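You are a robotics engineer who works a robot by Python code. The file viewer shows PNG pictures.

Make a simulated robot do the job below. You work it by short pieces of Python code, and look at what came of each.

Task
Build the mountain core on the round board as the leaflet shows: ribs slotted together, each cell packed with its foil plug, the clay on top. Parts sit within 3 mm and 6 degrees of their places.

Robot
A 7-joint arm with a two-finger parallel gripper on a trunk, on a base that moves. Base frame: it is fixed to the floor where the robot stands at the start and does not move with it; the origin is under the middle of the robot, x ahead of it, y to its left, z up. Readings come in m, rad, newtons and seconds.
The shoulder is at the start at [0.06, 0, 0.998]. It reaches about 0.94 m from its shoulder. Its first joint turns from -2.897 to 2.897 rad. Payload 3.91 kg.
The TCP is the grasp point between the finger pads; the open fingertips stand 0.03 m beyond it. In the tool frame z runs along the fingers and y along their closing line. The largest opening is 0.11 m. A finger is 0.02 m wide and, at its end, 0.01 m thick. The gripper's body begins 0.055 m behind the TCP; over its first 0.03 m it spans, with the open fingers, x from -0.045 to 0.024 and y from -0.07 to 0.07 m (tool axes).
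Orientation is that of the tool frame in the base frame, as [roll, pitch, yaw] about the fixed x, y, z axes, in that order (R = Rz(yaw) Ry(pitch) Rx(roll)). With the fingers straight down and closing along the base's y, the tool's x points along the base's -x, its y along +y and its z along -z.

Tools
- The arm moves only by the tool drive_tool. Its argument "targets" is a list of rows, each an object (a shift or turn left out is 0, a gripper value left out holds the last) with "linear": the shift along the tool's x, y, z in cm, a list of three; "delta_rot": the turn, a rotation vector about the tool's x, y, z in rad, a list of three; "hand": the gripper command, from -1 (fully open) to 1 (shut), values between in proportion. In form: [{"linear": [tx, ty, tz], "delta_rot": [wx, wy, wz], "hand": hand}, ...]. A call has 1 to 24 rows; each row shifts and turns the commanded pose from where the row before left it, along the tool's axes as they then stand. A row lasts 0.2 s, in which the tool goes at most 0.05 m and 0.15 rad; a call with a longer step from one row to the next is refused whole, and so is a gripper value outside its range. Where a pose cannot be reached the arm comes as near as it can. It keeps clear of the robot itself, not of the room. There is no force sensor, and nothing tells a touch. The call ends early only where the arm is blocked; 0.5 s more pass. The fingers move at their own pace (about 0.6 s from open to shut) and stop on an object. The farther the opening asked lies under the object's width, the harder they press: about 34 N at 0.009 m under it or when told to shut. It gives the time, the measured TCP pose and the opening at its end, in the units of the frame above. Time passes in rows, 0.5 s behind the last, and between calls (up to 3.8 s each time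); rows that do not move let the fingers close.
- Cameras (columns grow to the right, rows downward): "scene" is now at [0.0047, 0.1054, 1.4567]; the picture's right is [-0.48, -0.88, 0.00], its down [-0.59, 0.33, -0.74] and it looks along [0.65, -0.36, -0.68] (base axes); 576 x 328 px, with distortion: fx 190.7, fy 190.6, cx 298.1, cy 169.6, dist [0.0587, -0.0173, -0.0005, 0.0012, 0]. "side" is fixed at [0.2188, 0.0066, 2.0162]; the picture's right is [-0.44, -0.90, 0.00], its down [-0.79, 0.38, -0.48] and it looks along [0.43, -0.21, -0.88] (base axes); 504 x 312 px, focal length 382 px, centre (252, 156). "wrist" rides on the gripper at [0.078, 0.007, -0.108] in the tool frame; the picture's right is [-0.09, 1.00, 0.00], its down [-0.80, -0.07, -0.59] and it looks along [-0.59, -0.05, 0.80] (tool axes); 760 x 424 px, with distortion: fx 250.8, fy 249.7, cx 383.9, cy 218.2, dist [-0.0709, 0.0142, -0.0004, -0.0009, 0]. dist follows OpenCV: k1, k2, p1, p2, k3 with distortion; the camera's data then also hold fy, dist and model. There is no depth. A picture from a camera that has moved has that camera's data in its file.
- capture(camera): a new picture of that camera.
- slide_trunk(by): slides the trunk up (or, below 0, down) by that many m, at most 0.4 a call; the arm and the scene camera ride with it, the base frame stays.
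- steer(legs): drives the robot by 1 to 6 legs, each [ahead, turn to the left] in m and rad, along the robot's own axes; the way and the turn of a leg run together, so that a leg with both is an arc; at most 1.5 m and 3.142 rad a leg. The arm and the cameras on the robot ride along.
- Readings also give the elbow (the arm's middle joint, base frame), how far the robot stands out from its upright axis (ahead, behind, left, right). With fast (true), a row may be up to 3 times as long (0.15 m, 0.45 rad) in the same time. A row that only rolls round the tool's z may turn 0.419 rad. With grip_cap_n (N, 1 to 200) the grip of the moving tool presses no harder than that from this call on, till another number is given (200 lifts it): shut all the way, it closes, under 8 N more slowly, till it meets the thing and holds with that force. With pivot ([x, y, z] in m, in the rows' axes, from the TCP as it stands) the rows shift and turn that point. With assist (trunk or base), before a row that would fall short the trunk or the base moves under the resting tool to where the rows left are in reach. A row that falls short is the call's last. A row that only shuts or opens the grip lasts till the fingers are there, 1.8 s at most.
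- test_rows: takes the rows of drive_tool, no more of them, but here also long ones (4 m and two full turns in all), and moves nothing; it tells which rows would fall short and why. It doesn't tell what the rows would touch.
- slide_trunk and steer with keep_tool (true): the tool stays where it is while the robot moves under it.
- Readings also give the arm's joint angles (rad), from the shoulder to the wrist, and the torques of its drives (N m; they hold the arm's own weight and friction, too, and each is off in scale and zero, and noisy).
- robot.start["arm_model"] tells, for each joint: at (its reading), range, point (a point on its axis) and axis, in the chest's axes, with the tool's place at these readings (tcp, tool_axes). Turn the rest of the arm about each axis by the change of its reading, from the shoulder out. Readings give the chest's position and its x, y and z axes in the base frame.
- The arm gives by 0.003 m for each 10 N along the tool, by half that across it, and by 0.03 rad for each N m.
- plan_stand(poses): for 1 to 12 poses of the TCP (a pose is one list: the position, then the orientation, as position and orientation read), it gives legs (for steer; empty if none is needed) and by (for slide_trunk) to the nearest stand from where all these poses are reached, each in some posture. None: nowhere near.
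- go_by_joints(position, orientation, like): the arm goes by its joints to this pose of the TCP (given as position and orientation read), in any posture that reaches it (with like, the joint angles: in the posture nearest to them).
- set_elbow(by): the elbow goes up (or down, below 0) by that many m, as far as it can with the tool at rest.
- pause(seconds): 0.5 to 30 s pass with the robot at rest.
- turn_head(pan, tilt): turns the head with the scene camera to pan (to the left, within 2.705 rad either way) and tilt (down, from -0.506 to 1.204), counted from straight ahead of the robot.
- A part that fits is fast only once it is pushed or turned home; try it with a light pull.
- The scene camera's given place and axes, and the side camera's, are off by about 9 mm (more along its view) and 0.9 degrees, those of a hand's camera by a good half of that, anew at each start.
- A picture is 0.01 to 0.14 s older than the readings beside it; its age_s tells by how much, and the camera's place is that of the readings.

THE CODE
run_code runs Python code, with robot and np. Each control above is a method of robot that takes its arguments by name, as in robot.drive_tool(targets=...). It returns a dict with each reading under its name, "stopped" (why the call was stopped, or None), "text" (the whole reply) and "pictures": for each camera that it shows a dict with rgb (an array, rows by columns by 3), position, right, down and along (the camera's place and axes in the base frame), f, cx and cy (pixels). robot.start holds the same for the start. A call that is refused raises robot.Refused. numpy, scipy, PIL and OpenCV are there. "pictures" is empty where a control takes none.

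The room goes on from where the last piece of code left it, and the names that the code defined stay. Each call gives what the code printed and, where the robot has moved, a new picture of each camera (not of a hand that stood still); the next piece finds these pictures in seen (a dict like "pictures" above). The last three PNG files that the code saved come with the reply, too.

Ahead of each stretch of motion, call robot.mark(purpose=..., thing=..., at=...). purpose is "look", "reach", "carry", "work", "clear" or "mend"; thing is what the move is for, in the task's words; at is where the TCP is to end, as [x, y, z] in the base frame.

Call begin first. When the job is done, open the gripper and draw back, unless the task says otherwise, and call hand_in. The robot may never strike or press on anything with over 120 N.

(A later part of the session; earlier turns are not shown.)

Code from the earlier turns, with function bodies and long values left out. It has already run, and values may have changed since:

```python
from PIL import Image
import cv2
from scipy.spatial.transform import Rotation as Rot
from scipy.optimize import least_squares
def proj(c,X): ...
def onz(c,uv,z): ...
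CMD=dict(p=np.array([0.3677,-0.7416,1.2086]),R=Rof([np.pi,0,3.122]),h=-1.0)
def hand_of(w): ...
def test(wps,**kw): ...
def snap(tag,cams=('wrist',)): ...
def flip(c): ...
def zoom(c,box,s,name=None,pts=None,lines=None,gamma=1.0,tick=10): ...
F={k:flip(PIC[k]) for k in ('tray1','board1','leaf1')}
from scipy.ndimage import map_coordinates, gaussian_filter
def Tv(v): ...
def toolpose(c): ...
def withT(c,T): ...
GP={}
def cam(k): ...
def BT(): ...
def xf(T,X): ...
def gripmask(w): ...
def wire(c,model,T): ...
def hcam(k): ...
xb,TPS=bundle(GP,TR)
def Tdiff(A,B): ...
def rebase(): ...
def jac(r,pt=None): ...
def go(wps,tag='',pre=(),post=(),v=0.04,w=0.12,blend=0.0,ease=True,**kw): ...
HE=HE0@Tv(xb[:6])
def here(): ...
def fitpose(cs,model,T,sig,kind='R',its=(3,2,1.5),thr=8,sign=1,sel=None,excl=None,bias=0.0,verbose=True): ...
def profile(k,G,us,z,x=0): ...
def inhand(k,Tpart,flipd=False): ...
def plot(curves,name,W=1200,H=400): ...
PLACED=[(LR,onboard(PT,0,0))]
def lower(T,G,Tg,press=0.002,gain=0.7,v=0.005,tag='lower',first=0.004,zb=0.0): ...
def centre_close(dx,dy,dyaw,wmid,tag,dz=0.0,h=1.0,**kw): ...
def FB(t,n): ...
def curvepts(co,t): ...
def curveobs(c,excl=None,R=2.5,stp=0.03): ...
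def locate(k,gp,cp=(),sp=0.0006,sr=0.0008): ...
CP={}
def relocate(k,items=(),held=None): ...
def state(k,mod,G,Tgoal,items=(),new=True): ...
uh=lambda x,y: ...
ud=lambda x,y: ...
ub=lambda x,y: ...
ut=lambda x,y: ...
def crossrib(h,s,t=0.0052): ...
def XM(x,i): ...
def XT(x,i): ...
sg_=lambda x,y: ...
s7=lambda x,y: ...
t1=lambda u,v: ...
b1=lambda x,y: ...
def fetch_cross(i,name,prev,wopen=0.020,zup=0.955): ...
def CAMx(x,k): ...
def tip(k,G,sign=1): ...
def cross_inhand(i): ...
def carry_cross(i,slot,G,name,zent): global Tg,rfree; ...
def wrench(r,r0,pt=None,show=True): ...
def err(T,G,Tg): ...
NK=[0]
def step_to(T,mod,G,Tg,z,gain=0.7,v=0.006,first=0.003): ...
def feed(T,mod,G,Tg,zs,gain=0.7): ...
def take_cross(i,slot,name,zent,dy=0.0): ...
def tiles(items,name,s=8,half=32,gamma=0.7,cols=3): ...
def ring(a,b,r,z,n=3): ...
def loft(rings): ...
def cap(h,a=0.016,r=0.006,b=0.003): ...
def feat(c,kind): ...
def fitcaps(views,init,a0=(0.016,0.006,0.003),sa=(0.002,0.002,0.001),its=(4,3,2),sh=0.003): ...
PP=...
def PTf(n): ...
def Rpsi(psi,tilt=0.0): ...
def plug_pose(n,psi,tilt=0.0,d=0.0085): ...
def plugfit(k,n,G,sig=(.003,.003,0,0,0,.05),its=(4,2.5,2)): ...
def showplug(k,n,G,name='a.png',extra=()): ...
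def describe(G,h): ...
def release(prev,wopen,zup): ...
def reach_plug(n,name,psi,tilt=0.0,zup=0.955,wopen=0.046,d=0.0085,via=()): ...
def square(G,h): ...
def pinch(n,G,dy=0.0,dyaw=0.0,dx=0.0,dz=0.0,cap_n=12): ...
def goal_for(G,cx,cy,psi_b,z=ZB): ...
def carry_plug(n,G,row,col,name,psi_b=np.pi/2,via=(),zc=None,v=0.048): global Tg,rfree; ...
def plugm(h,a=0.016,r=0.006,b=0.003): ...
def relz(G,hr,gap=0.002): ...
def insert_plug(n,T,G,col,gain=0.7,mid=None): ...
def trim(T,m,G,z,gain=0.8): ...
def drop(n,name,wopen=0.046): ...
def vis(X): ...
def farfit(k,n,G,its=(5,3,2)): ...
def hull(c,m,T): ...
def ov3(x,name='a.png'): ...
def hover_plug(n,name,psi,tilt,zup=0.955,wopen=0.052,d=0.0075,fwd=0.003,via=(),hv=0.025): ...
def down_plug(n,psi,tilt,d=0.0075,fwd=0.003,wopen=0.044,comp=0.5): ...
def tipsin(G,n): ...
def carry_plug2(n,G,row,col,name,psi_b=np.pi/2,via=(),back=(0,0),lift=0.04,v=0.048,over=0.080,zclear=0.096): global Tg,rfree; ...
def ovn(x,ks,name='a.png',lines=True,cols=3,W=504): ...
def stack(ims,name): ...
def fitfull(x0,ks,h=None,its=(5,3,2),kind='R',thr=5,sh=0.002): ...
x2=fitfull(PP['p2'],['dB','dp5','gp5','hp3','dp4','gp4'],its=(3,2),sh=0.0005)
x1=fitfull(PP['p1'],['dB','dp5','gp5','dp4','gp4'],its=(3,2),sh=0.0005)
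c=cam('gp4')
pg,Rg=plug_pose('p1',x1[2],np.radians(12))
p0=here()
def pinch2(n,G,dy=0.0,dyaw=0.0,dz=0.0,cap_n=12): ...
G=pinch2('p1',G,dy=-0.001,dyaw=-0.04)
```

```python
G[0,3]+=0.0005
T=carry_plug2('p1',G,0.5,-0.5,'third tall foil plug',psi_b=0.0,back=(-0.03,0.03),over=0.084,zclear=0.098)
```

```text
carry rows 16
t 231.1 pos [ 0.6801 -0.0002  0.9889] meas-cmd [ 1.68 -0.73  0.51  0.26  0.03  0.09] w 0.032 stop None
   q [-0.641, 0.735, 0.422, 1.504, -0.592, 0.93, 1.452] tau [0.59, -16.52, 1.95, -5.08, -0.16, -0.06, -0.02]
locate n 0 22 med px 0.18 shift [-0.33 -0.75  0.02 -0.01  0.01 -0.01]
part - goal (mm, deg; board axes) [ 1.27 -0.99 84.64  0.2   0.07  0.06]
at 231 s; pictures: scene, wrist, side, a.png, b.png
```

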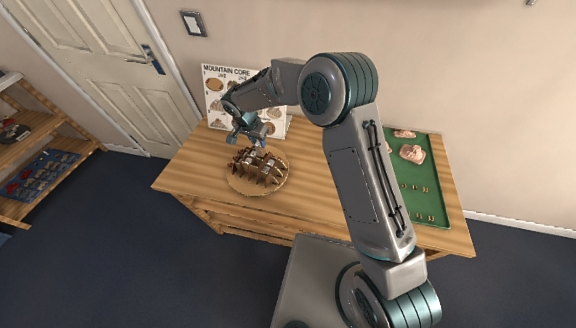

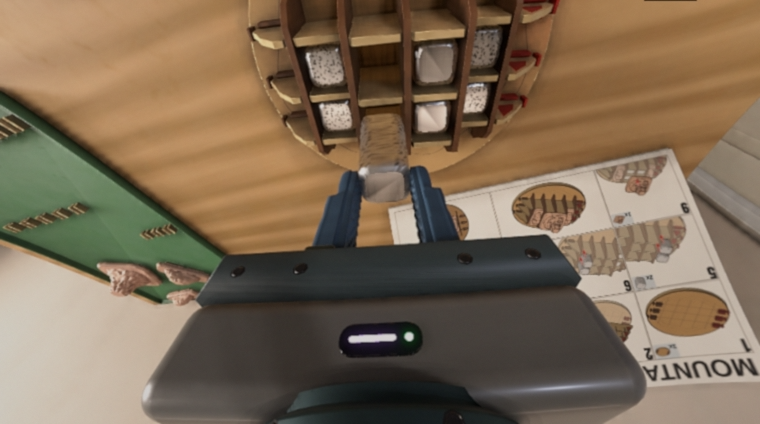

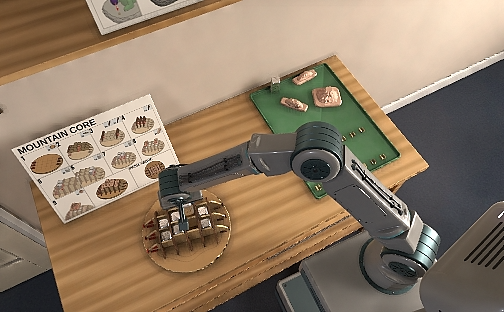

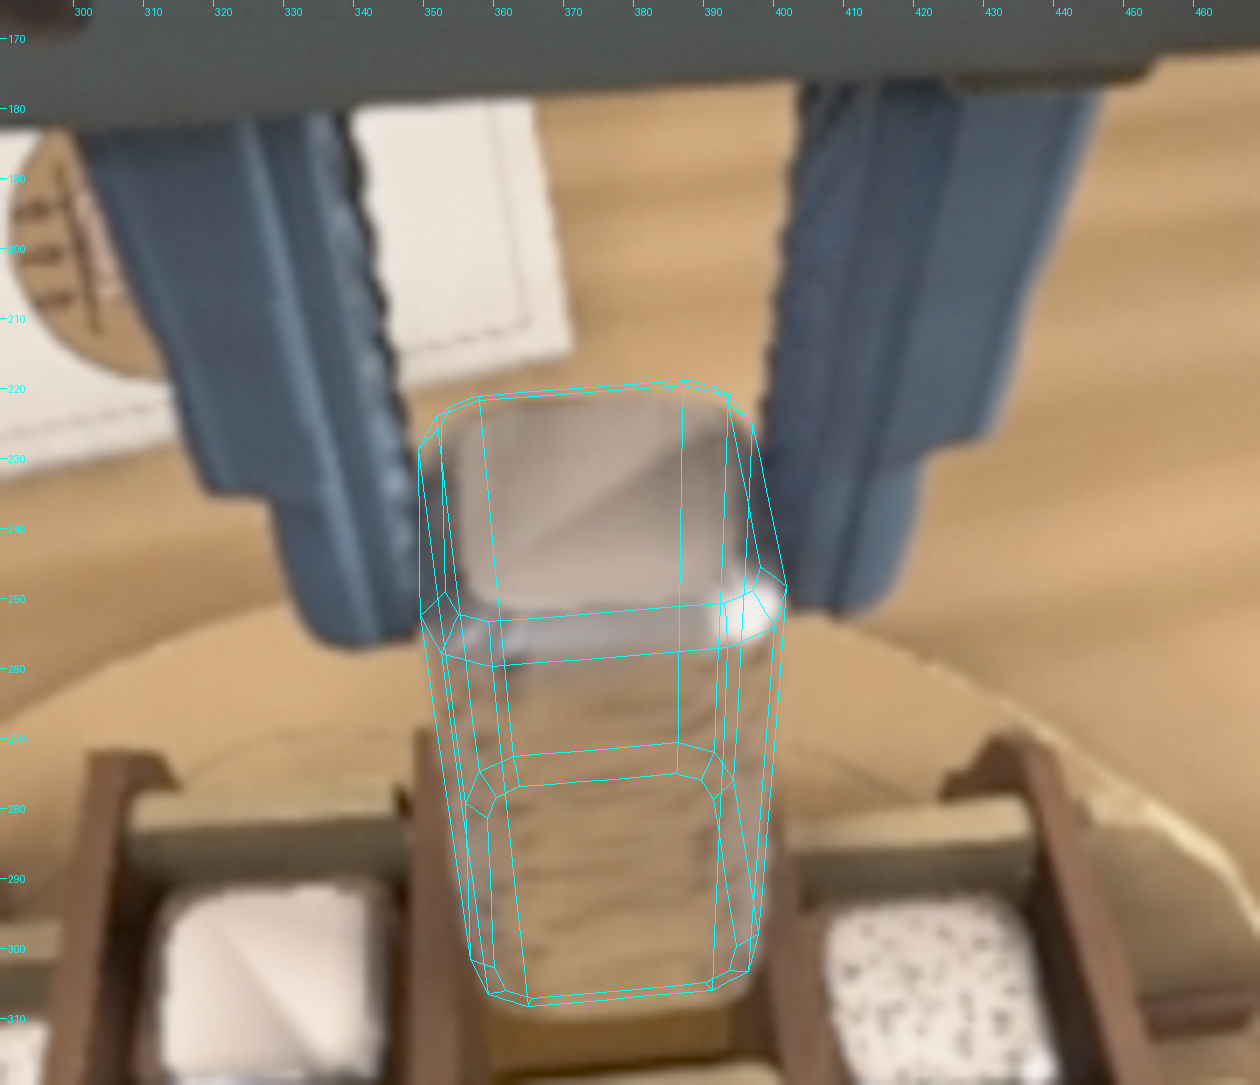

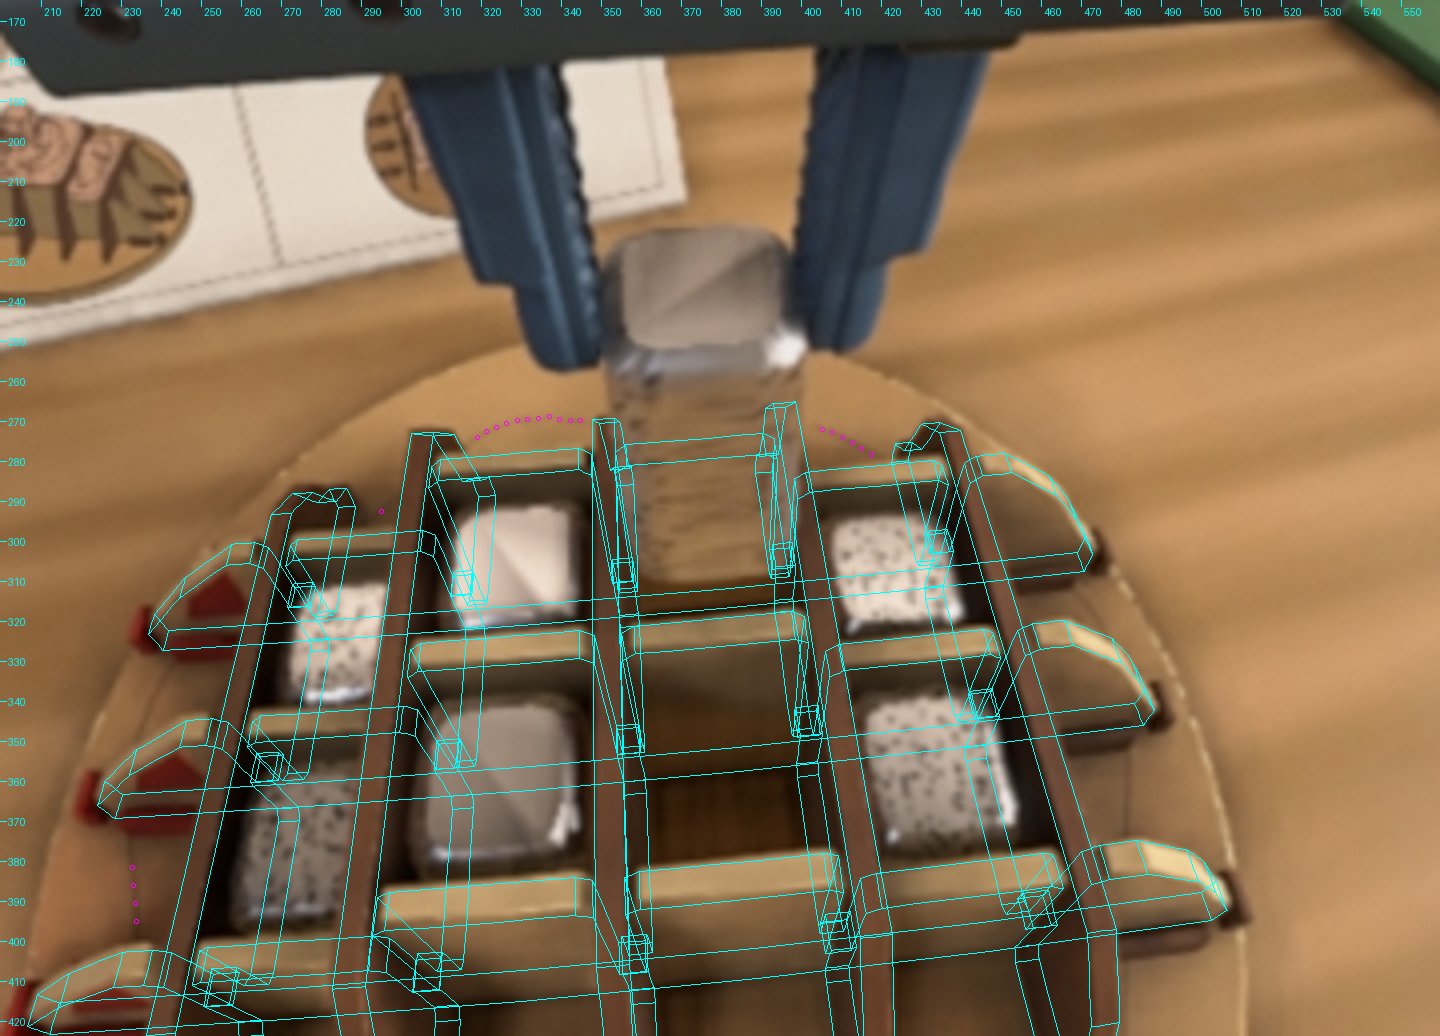

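```python
G[0,3]+=0.0008
T=insert_plug('p1',T,G,-0.5,gain=0.6)
k='s%d'%NK[0];zoom(hcam(k),(260,165,490,380),6,'b.png',lines=sum([wire(cam(k),*p) for p in PLACED],[]),pts=[p for *_,p in GP[k]+CP[k]])
```

```text
release height 0.021036648682735526
down rows 7
t 232.8 pos [0.6797 0.0008 0.9261] meas-cmd [ 1.09 -0.19  0.75 -0.06 -0.03  0.12] w 0.032 stop None
   q [-0.667, 0.831, 0.389, 1.525, -0.66, 0.834, 1.524] tau [0.48, -17.96, 2.1, -4.66, -0.2, 0.0, 0.02]
no marks
part - goal (mm, deg; board axes) [ 0.5   0.44 20.98 -0.19 -0.11  0.09]
force on tool (board axes) [ 0.65  0.73 -1.82 -0.13  0.14  0.01]
fit n [21] med 0.45 d mm [0.42 0.67 0.  ] deg [0. 0. 0.] sd [0.14 0.75 0.  ] [0. 0. 0.]
plug top in tool mm [ 1.   0.7 21.1] face angle 0.0
at 233 s; pictures: scene, wrist, side, a.png, b.png
```

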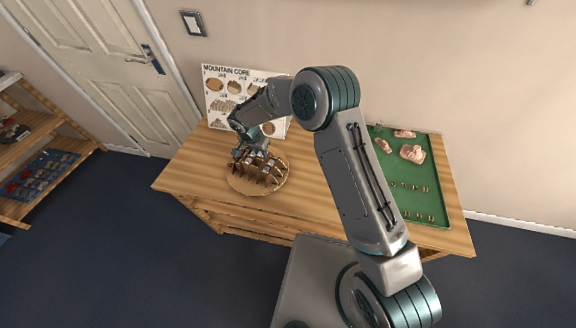

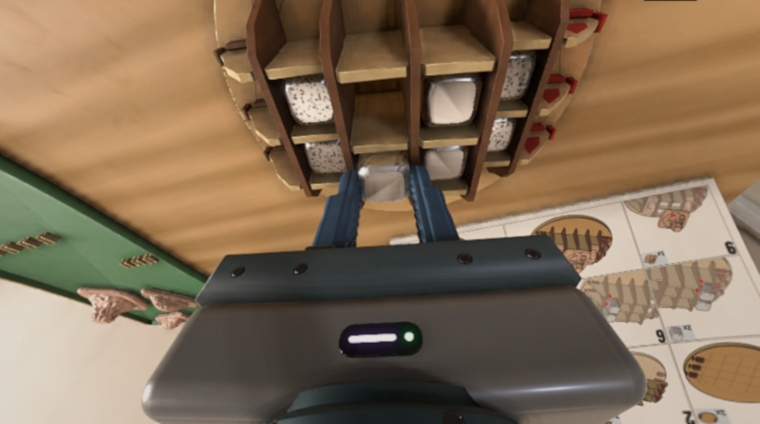

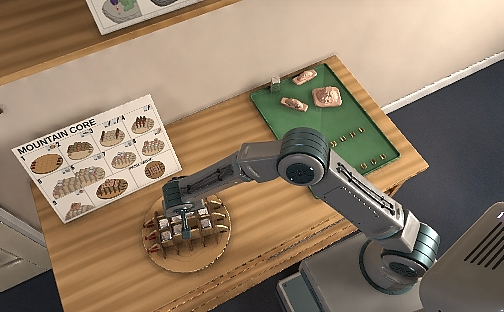

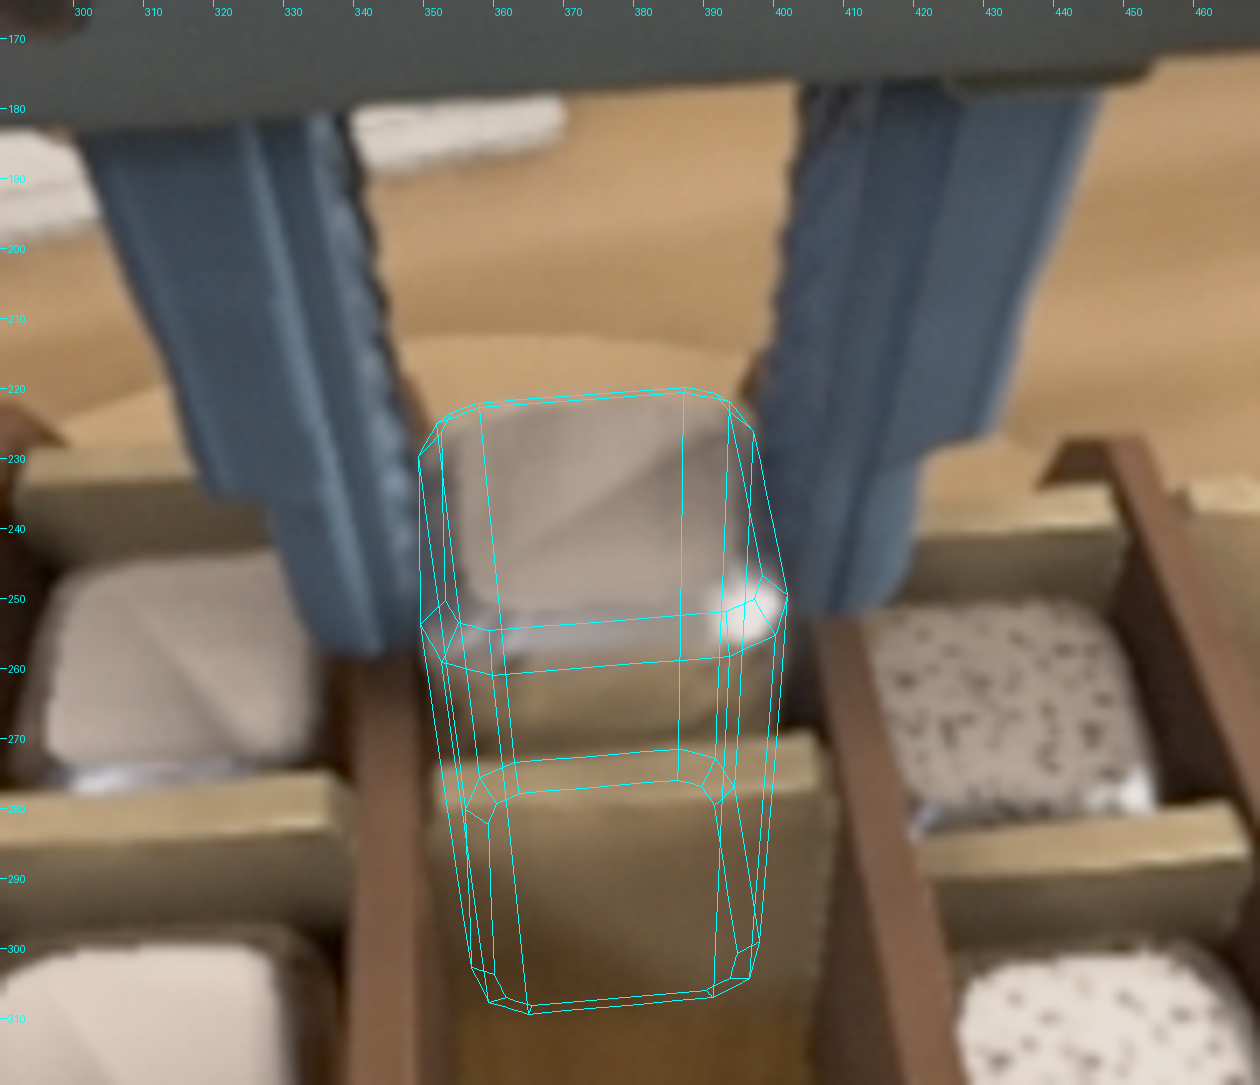

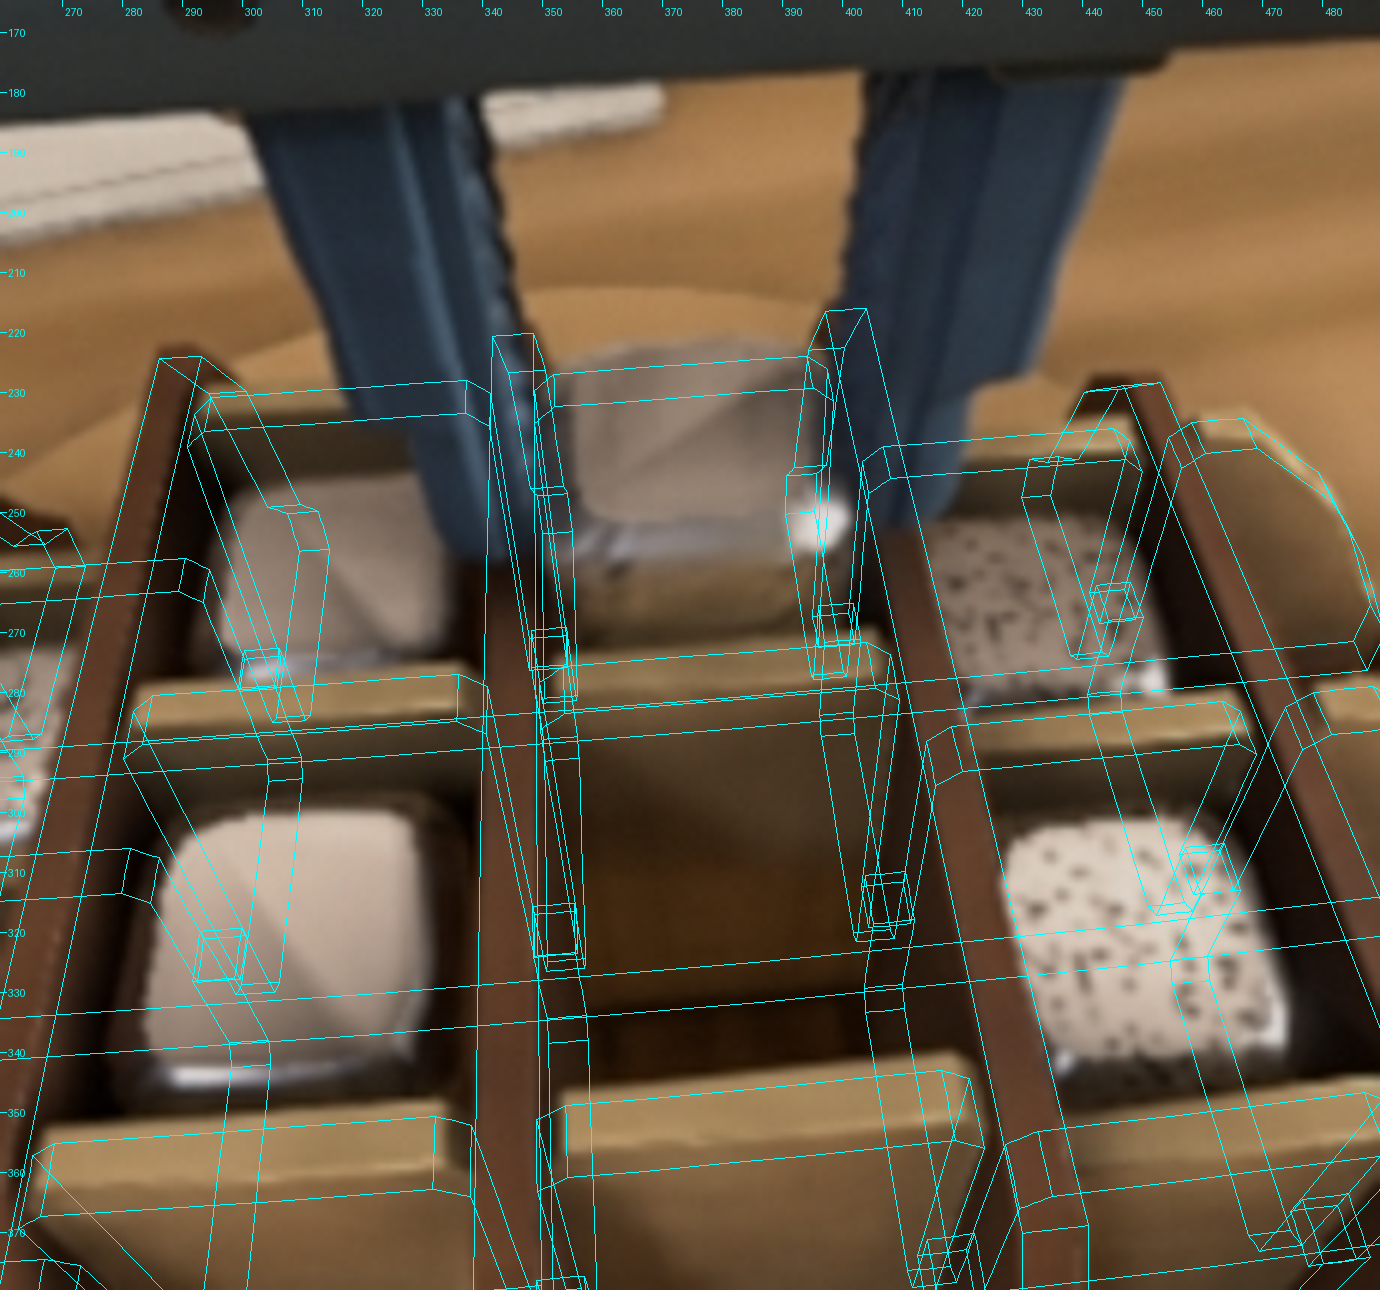

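```python
drop('p1','third tall foil plug')
x2=fitfull(PP['p2'],['dp5','gp5','dp4','gp4','dp1','gp1'],its=(3,2),sh=0.0005)
ovn(x2,['dp1','gp1','gp4'],'b.png')
pg,Rg=plug_pose('p2',x2[2],np.radians(20));p0=here()
test([([p0[0],p0[1],0.955],None,None),([pg[0]-0.03,pg[1],0.955],Rg,None),(pg,Rg,None),(pg+[-0.01,0,0.11],Rg,None)],v=0.12,w=0.4)
```

```text
t 233.3 pos [0.6797 0.001  0.926 ] meas-cmd [ 0.83 -0.1   0.34 -0.18  0.01  0.12] w 0.0459 stop None
   q [-0.668, 0.833, 0.389, 1.524, -0.66, 0.836, 1.524] tau [0.53, -17.05, 2.29, -5.04, -0.17, 0.02, 0.04]
locate n 0 3 med px 0.01 shift [ 0.02  0.    0.01  0.    0.   -0.  ]
[ 1.0427 -0.4969 -0.3044  0.0665] -17.4 [133, 135, 194, 153, 67, 75] med 0.56
8 every row is in reach
at 233 s; pictures: scene, wrist, side, a.png, b.png
```

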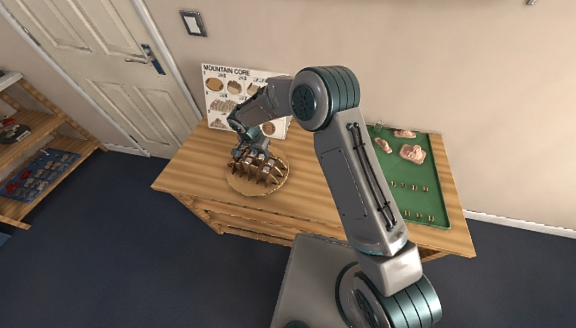

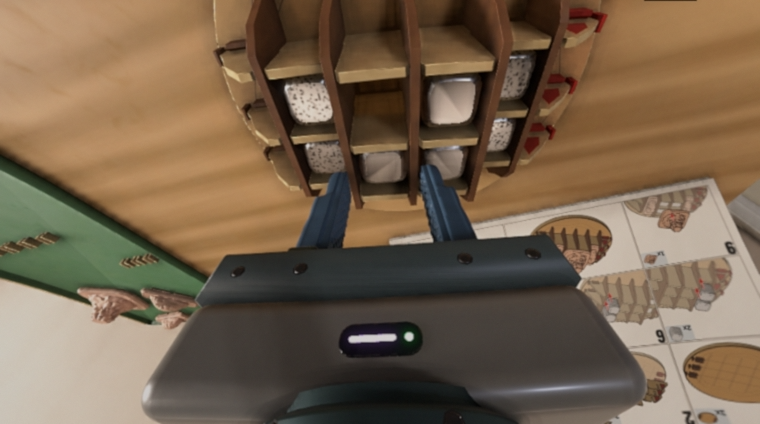

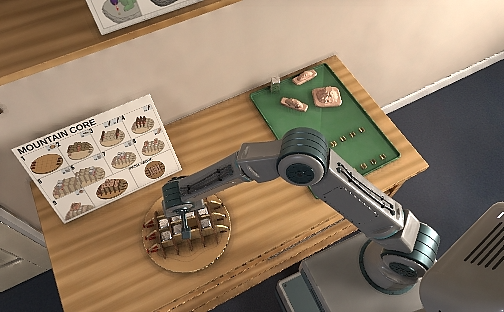

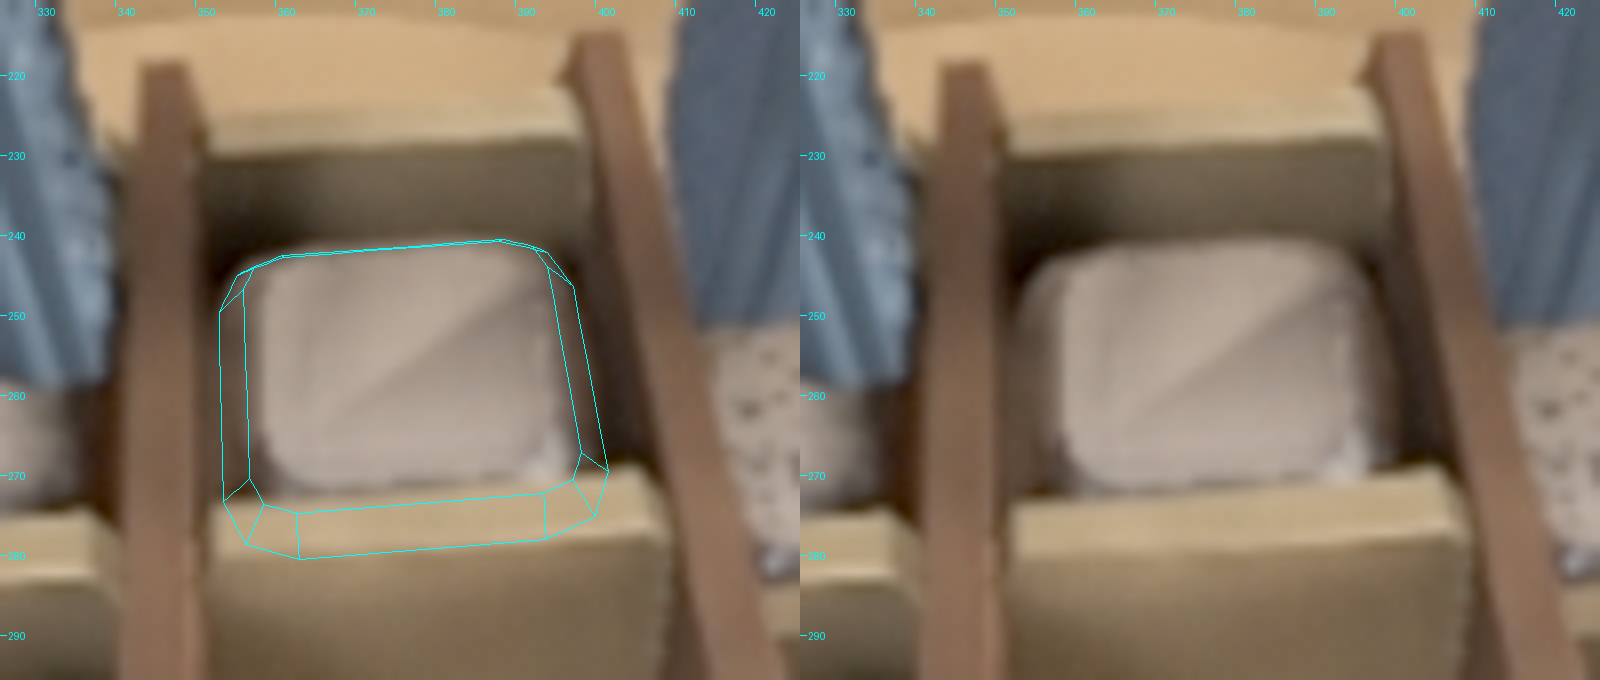

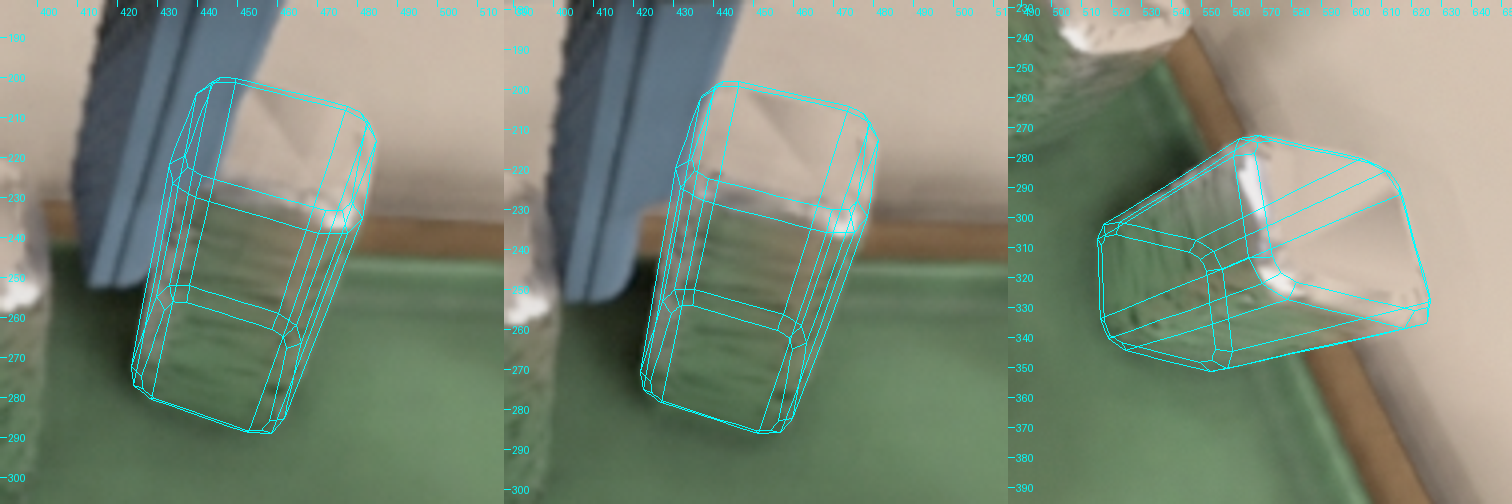

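```python
PP['p2']=np.r_[x2[:2],np.radians(-18),0.067]
G=reach_plug('p2','fourth tall foil plug',PP['p2'][2],tilt=np.radians(20),wopen=0.046,d=0.008);tipsin(G,'p2')
```

```text
to p2 rows 17
t 237.2 pos [ 1.0356 -0.4923  0.8933] meas-cmd [2.78 1.31 0.06 0.26 0.01 0.17] w 0.0459 stop None
   q [0.175, 1.192, 0.393, 0.887, -0.606, 0.817, 0.567] tau [0.32, -21.32, 2.17, -5.41, -0.22, -0.36, 0.06]
fit n [18] med 0.4 d mm [0.92 2.24 0.  ] deg [ 0.    0.   -0.15] sd [0.21 0.16 0.  ] [0.   0.   1.63]
plug top in tool mm [-1.7 -0.3 22. ] face angle -0.3
tip corners from plug top centre (mm) [[-8.3, 0.3, -11.5], [10.5, 0.4, -4.7]]
at 237 s; pictures: scene, wrist, side, a.png
```

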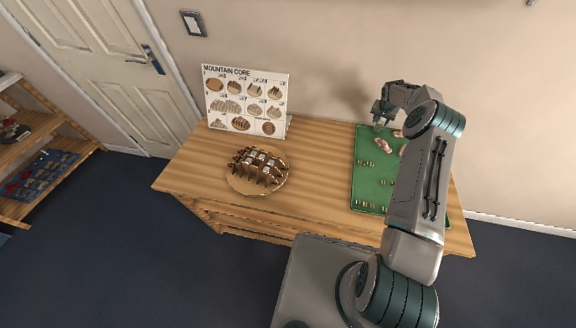

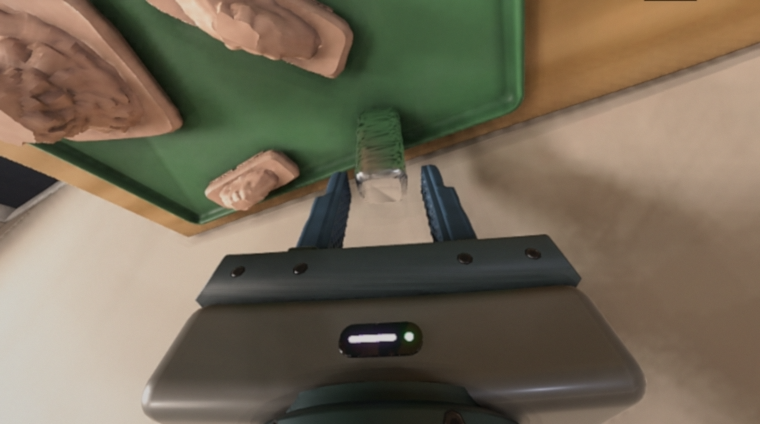

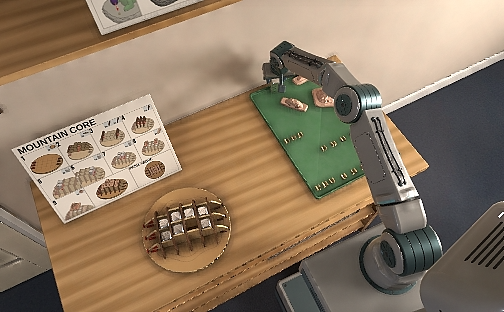

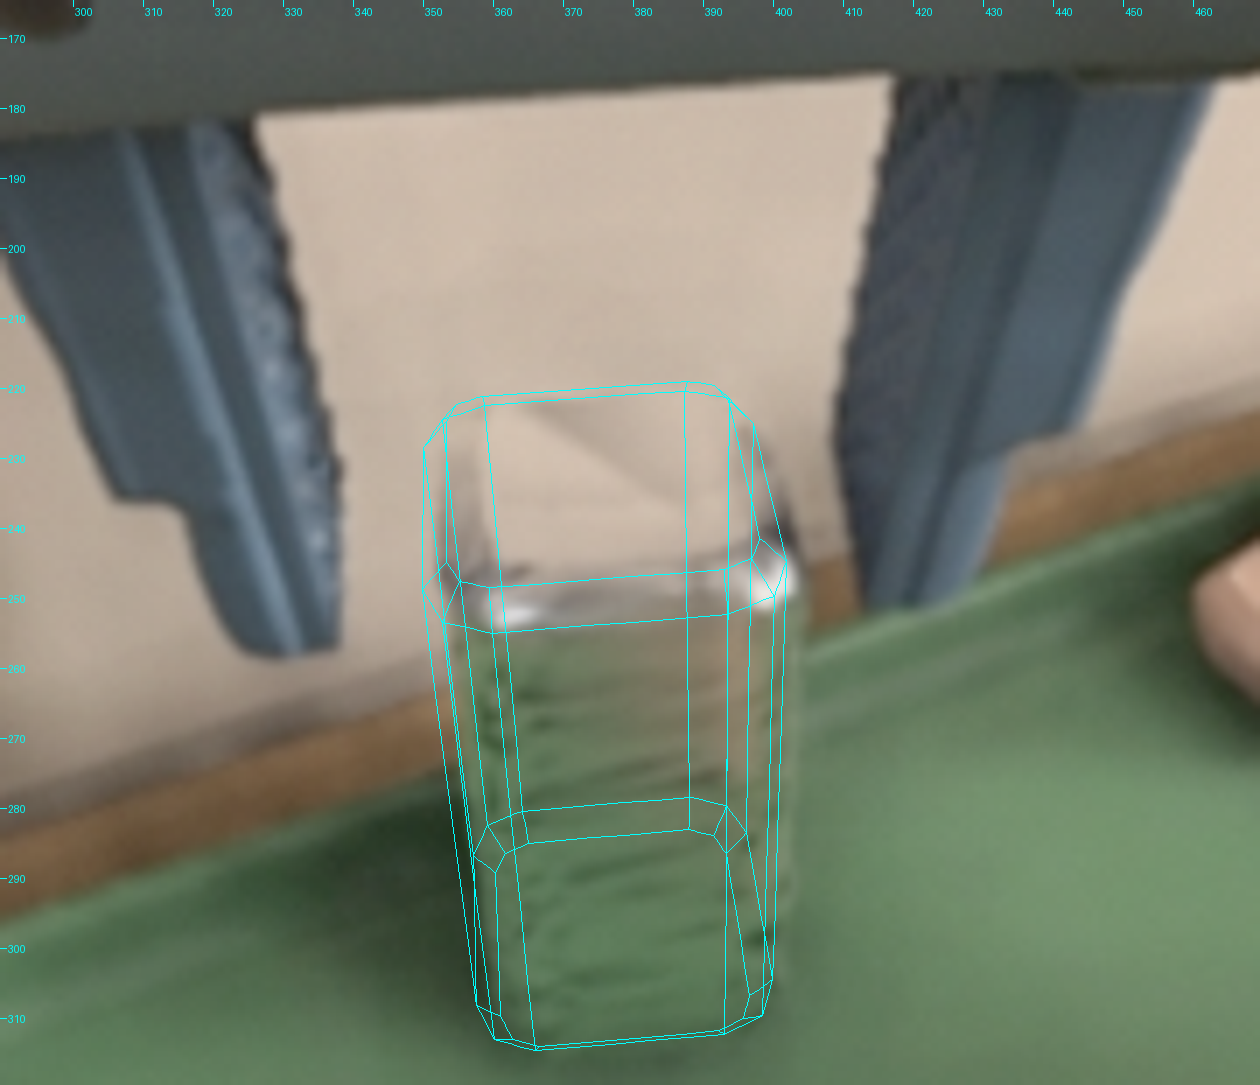

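```python
G[1,3]-=0.002
G=pinch2('p2',G,dy=-0.0021)
```

```text
pinch rows 3
t 239.1 pos [ 1.0348 -0.4945  0.8919] meas-cmd [ 2.8   0.86 -0.79  0.16  0.04  0.17] w 0.0318 stop None
   q [0.178, 1.192, 0.393, 0.887, -0.606, 0.817, 0.562] tau [0.01, -21.08, 2.07, -5.36, -0.09, -0.26, 0.07]
plug top in tool mm [-1.3  0.  22. ] face angle 0.0
tip corners from plug top centre (mm) [[-7.9, 0.0, -11.4], [10.9, 0.0, -4.5]]
at 239 s; pictures: scene, wrist, side, a.png
```

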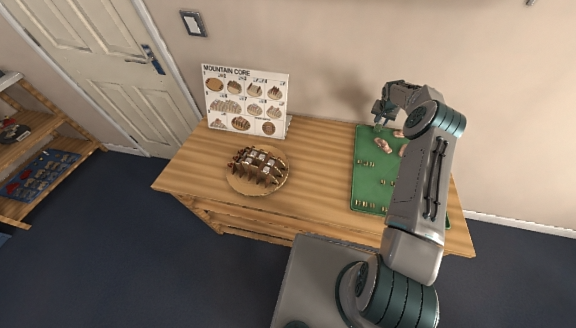

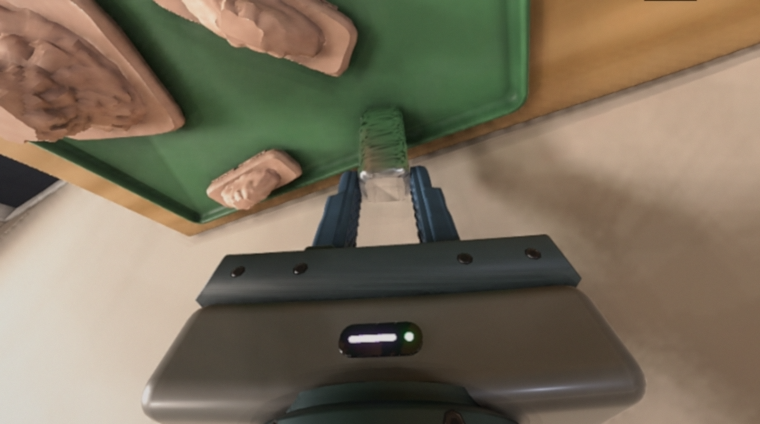

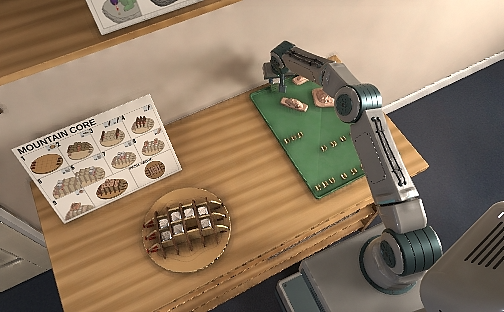

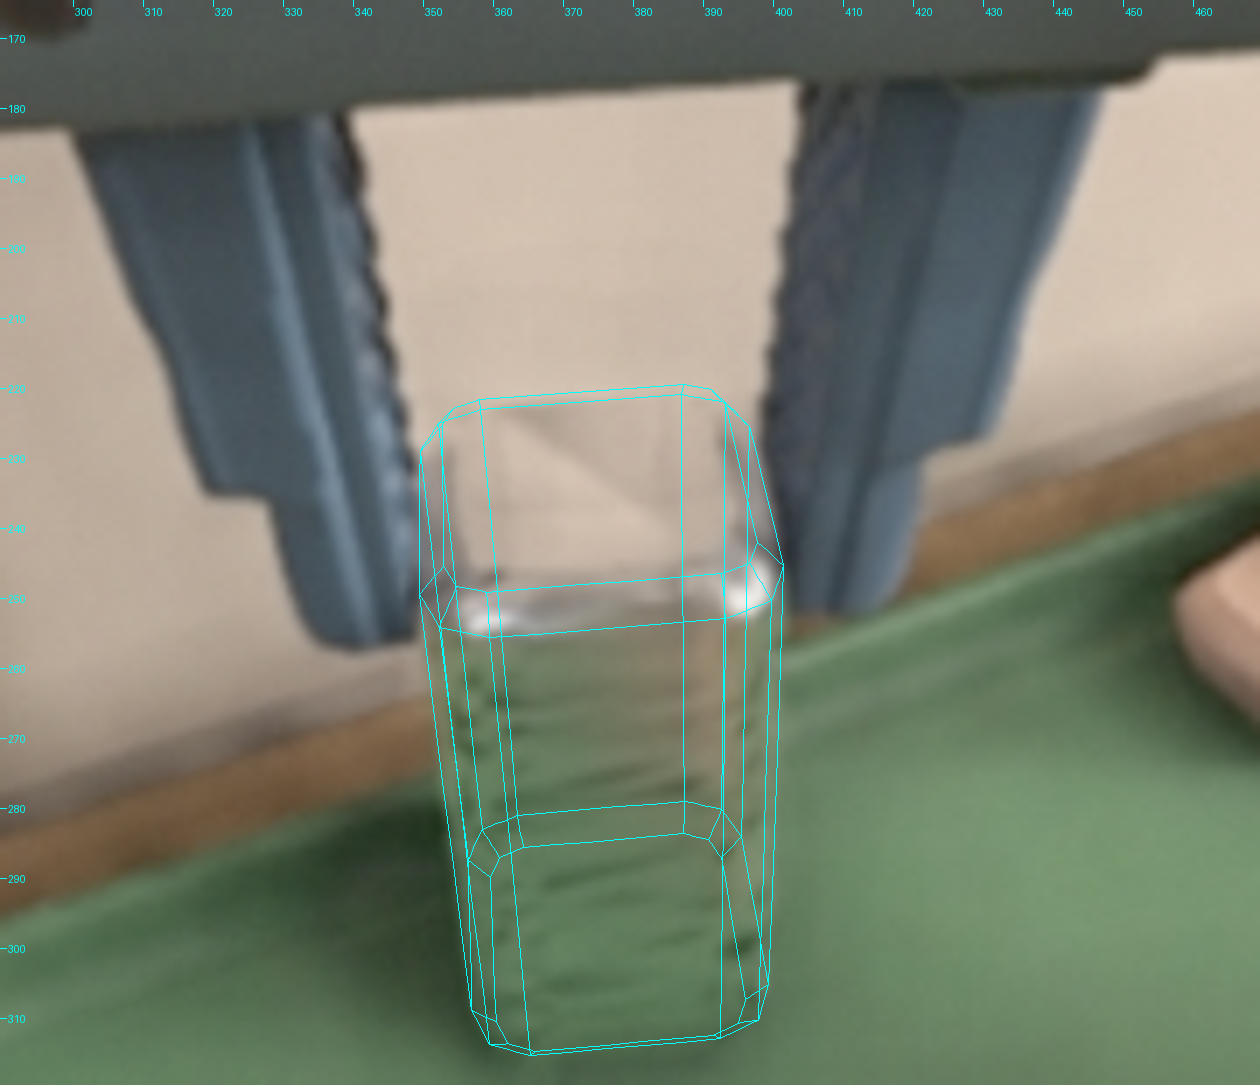

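```python
for m,Tt in PLACED:
    print(len(m[0]),np.round(Tdiff(Tt,BT()),2), np.round((np.linalg.inv(BT())@Tt)[:3,3]*1e3,2), np.round(m[0].min(0)*1e3,1),np.round(m[0].max(0)*1e3,1))
```

```text
78 [41.12 -7.01  0.    0.    0.    0.  ] [41.71 -0.    0.  ] [  -2.7 -127.8    0. ] [  2.7 127.8  75.1]
78 [-0.07 -0.39  0.    0.    0.    0.  ] [-0.  -0.4  0. ] [  -2.7 -127.8    0. ] [  2.7 127.8  75.1]
78 [-41.56   7.39   0.     0.     0.     0.  ] [-42.21   0.3    0.  ] [  -2.7 -127.8    0. ] [  2.7 127.8  75.1]
56 [ 13.78  82.58   0.     0.     0.   -90.  ] [-0.3  83.72  0.  ] [ -2.6 -79.8   0. ] [ 2.6 79.8 44.5]
56 [-14.56 -82.95   0.     0.     0.   -90.  ] [ -0.4  -84.22   0.  ] [ -2.6 -79.8   0. ] [ 2.6 79.8 57.3]
56 [  6.78  40.95   0.     0.     0.   -90.  ] [-0.2  41.51  0.  ] [ -2.6 -79.8   0. ] [ 2.6 79.8 75. ]
56 [ -0.25  -0.26   0.     0.     0.   -90.  ] [-0.2 -0.3  0. ] [ -2.6 -79.8   0. ] [ 2.6 79.8 75. ]
56 [ -7.05 -41.92   0.     0.     0.   -90.  ] [  0.1  -42.51   0.  ] [ -2.6 -79.8   0. ] [ 2.6 79.8 75. ]
at 239 s; pictures: none, as the robot has not moved
```

```python
def ribsamples():
    """points on the long edges of the ribs' level top faces: (point, direction, outward normal)"""
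    out=[]
    for (V,E,Fa),Tt in PLACED[:8]:
        n=len(V)//2
        for i in range(n):
            j=(i+1)%n;a,b=V[i],V[j];L=np.linalg.norm(b-a)
            if abs(a[2]-b[2])<0.0006 and a[2]>0.040 and L>0.02:
                for s in(-1,1):
                    for t in np.arange(0.004,L-0.0039,0.003)/L:
                        p=a*(1-t)+b*t;p=np.array([s*0.0025,p[1],p[2]])
                        out.append((xf(Tt,p),Tt[:3,1],s*Tt[:3,0]))
    return out
RS=ribsamples();print(len(RS))
def visible(o,X,items):
    """ray test from o to the points X against the items' faces"""
    ok=np.ones(len(X),bool)
    for (V,E,Fa),Tt in items:
        Ti=np.linalg.inv(Tt);ol=xf(Ti,o);Xl=xf(Ti,X);D=Xl-ol;Ln=np.linalg.norm(D,axis=1)
        for f in Fa:
            P_=V[f];nn=np.sum(np.cross(P_,np.roll(P_,-1,0)),0);A=np.linalg.norm(nn)
            if A<2e-5: continue
            nn/=A;den=D@nn;den[abs(den)<1e-9]=1e-9;t=((P_[0]-ol)@nn)/den;c=np.where(ok&(t>0)&(t<1-0.002/Ln))[0]
            if not len(c): continue
            ax=[a for a in range(3) if a!=np.argmax(abs(nn))];poly=(P_[:,ax]*1e3).astype(np.float32);Q=(ol+D[c]*t[c,None])[:,ax]*1e3
            for ci,q in zip(c,Q):
                if cv2.pointPolygonTest(poly,(float(q[0]),float(q[1])),True)>-0.8: ok[ci]=False
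    return ok
def ribobs(k,Tt,items,R=3,thr=9):
    c=withT(F[k],Tt@HE);X=np.array([a[0] for a in RS]);o=np.array(c['position']);ok=visible(o,X+[0,0,0.0012],items)
    g=gaussian_filter(c['rgb'].astype(float).mean(2),0.5);H,W=g.shape;ex=cv2.dilate(gripmask(c['last']['width']),np.ones((7,7),np.uint8));out=[]
    for (P_,d,nr),v in zip(RS,ok):
        if not v or (P_-o)@c['along']<0.03: continue
        p,q,r=proj(c,[P_,P_+d*1e-3,P_+nr*1e-3])
        if not(8<p[0]<W-9 and 8<p[1]<H-9) or ex[int(p[1]),int(p[0])]: continue
        dd=(q-p)/np.linalg.norm(q-p);n=np.array([-dd[1],dd[0]]);n*=np.sign(n@(r-p));wd=abs(n@(r-p))*5
        if wd<3.5: continue
        Rr=min(R,wd*0.5);s=np.arange(-Rr-.5,Rr+.51,0.1)
        pr=np.mean([map_coordinates(g,[p[1]+s*n[1]+e*dd[1],p[0]+s*n[0]+e*dd[0]],order=1) for e in(-1,0,1)],0);gr=abs(pr[:-10]-pr[10:]);kk=np.argmax(gr)
        if gr[kk]<thr or kk==0 or kk==len(gr)-1: continue
        lo=max(kk-8,0);hi=min(kk+9,len(gr));wg=np.clip(gr[lo:hi]-0.6*gr[kk],0,None);out.append((P_,p+n*(wg@s[5:-5][lo:hi])/wg.sum(),n))
    return out
def riblocate(k,items,held=None,sp=0.0007,sr=0.0010,T1=None):
    T0=toolpose(F[k]);Tt=T0 if T1 is None else T1
    for R in(3.2,2):
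        ob=ribobs(k,Tt,list(items)+([(held[0],Tt@held[1])] if held else []),R);X,p,n=[np.array(a) for a in zip(*ob)]
        f=lambda x:np.r_[((proj(withT(F[k],T0@Tv(x)@HE),X)-p)*n).sum(1)/1.2,x[:3]/sp,x[3:]/sr]
        s=least_squares(f,np.zeros(6),x_scale=0.001,loss='soft_l1');Tt=T0@Tv(s.x)
    RO[k]=p;print(k,'ribs n',len(ob),'med px',round(float(np.median(abs(s.fun)))*1.2,2),'shift',np.round(Tdiff(Tt,T0),2));return Tt
RO={}
for k in['rp1','rp4','rp6','rp3','rp5','rp8']:
    Tt=riblocate(k,PLACED);print('   vs marks',np.round(Tdiff(Tt,TPS[k]),2))
```

```text
522
rp1 ribs n 334 med px 0.37 shift [-0.71  0.17 -1.12 -0.    0.    0.07]
   vs marks [-0.73  0.17 -1.13 -0.    0.    0.07]
rp4 ribs n 249 med px 0.33 shift [-0.99 -0.32 -1.21  0.    0.01  0.04]
   vs marks [-0.3   0.25 -0.98 -0.   -0.    0.05]
rp6 ribs n 246 med px 0.29 shift [-1.32 -0.22 -1.37  0.02  0.02  0.02]
   vs marks [-0.26 -0.21 -0.86 -0.01  0.01  0.04]
rp3 ribs n 124 med px 0.26 shift [-0.58  0.66 -0.9   0.01  0.01  0.01]
   vs marks [-0.32  0.62 -0.62  0.    0.01  0.  ]
rp5 ribs n 92 med px 0.29 shift [-0.71  0.54 -1.15 -0.    0.   -0.  ]
   vs marks [-0.03  0.53 -0.63 -0.01 -0.01  0.01]
rp8 ribs n 185 med px 0.3 shift [-0.06  0.46 -1.09 -0.03  0.02  0.09]
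   vs marks [-0.25  0.43 -1.32 -0.01  0.01  0.07]
at 239 s; pictures: none, as the robot has not moved
```

```python
RS=[(p+np.array([0.00023,-0.00033,0.00088]),d,n) for p,d,n in ribsamples()]
_relocate_marks=relocate
def relocate(k,items=(),held=None):
    Tm=_relocate_marks(k,items,held);Tt=riblocate(k,items,held,T1=Tm)
    if len(CP[k])>60: Tt=Tm@Tv(0.5*np.r_[(np.linalg.inv(Tm)@Tt)[:3,3],Rot.from_matrix((np.linalg.inv(Tm)@Tt)[:3,:3]).as_rotvec()])
    TPS[k]=Tt;return Tt
T=carry_plug2('p2',G,-0.5,-0.5,'fourth tall foil plug',psi_b=0.0,back=(-0.04,0.03),over=0.084,zclear=0.098)
```

```text
carry rows 18
t 243.2 pos [0.6302 0.007  0.9873] meas-cmd [-2.23 -0.78 -0.18  0.11  0.08  0.2 ] w 0.0318 stop None
   q [-0.759, 0.668, 0.4, 1.649, -0.764, 0.887, 1.714] tau [0.87, -16.14, 2.09, -4.85, -0.35, -0.01, -0.03]
locate n 0 30 med px 0.25 shift [-0.32  0.13  0.2   0.    0.01  0.  ]
pp2 ribs n 268 med px 0.29 shift [-0.18 -0.39 -0.26 -0.01  0.    0.05]
part - goal (mm, deg; board axes) [-2.06 -1.04 83.87  0.05  0.04  0.25]
at 243 s; pictures: scene, wrist, side, a.png, b.png
```

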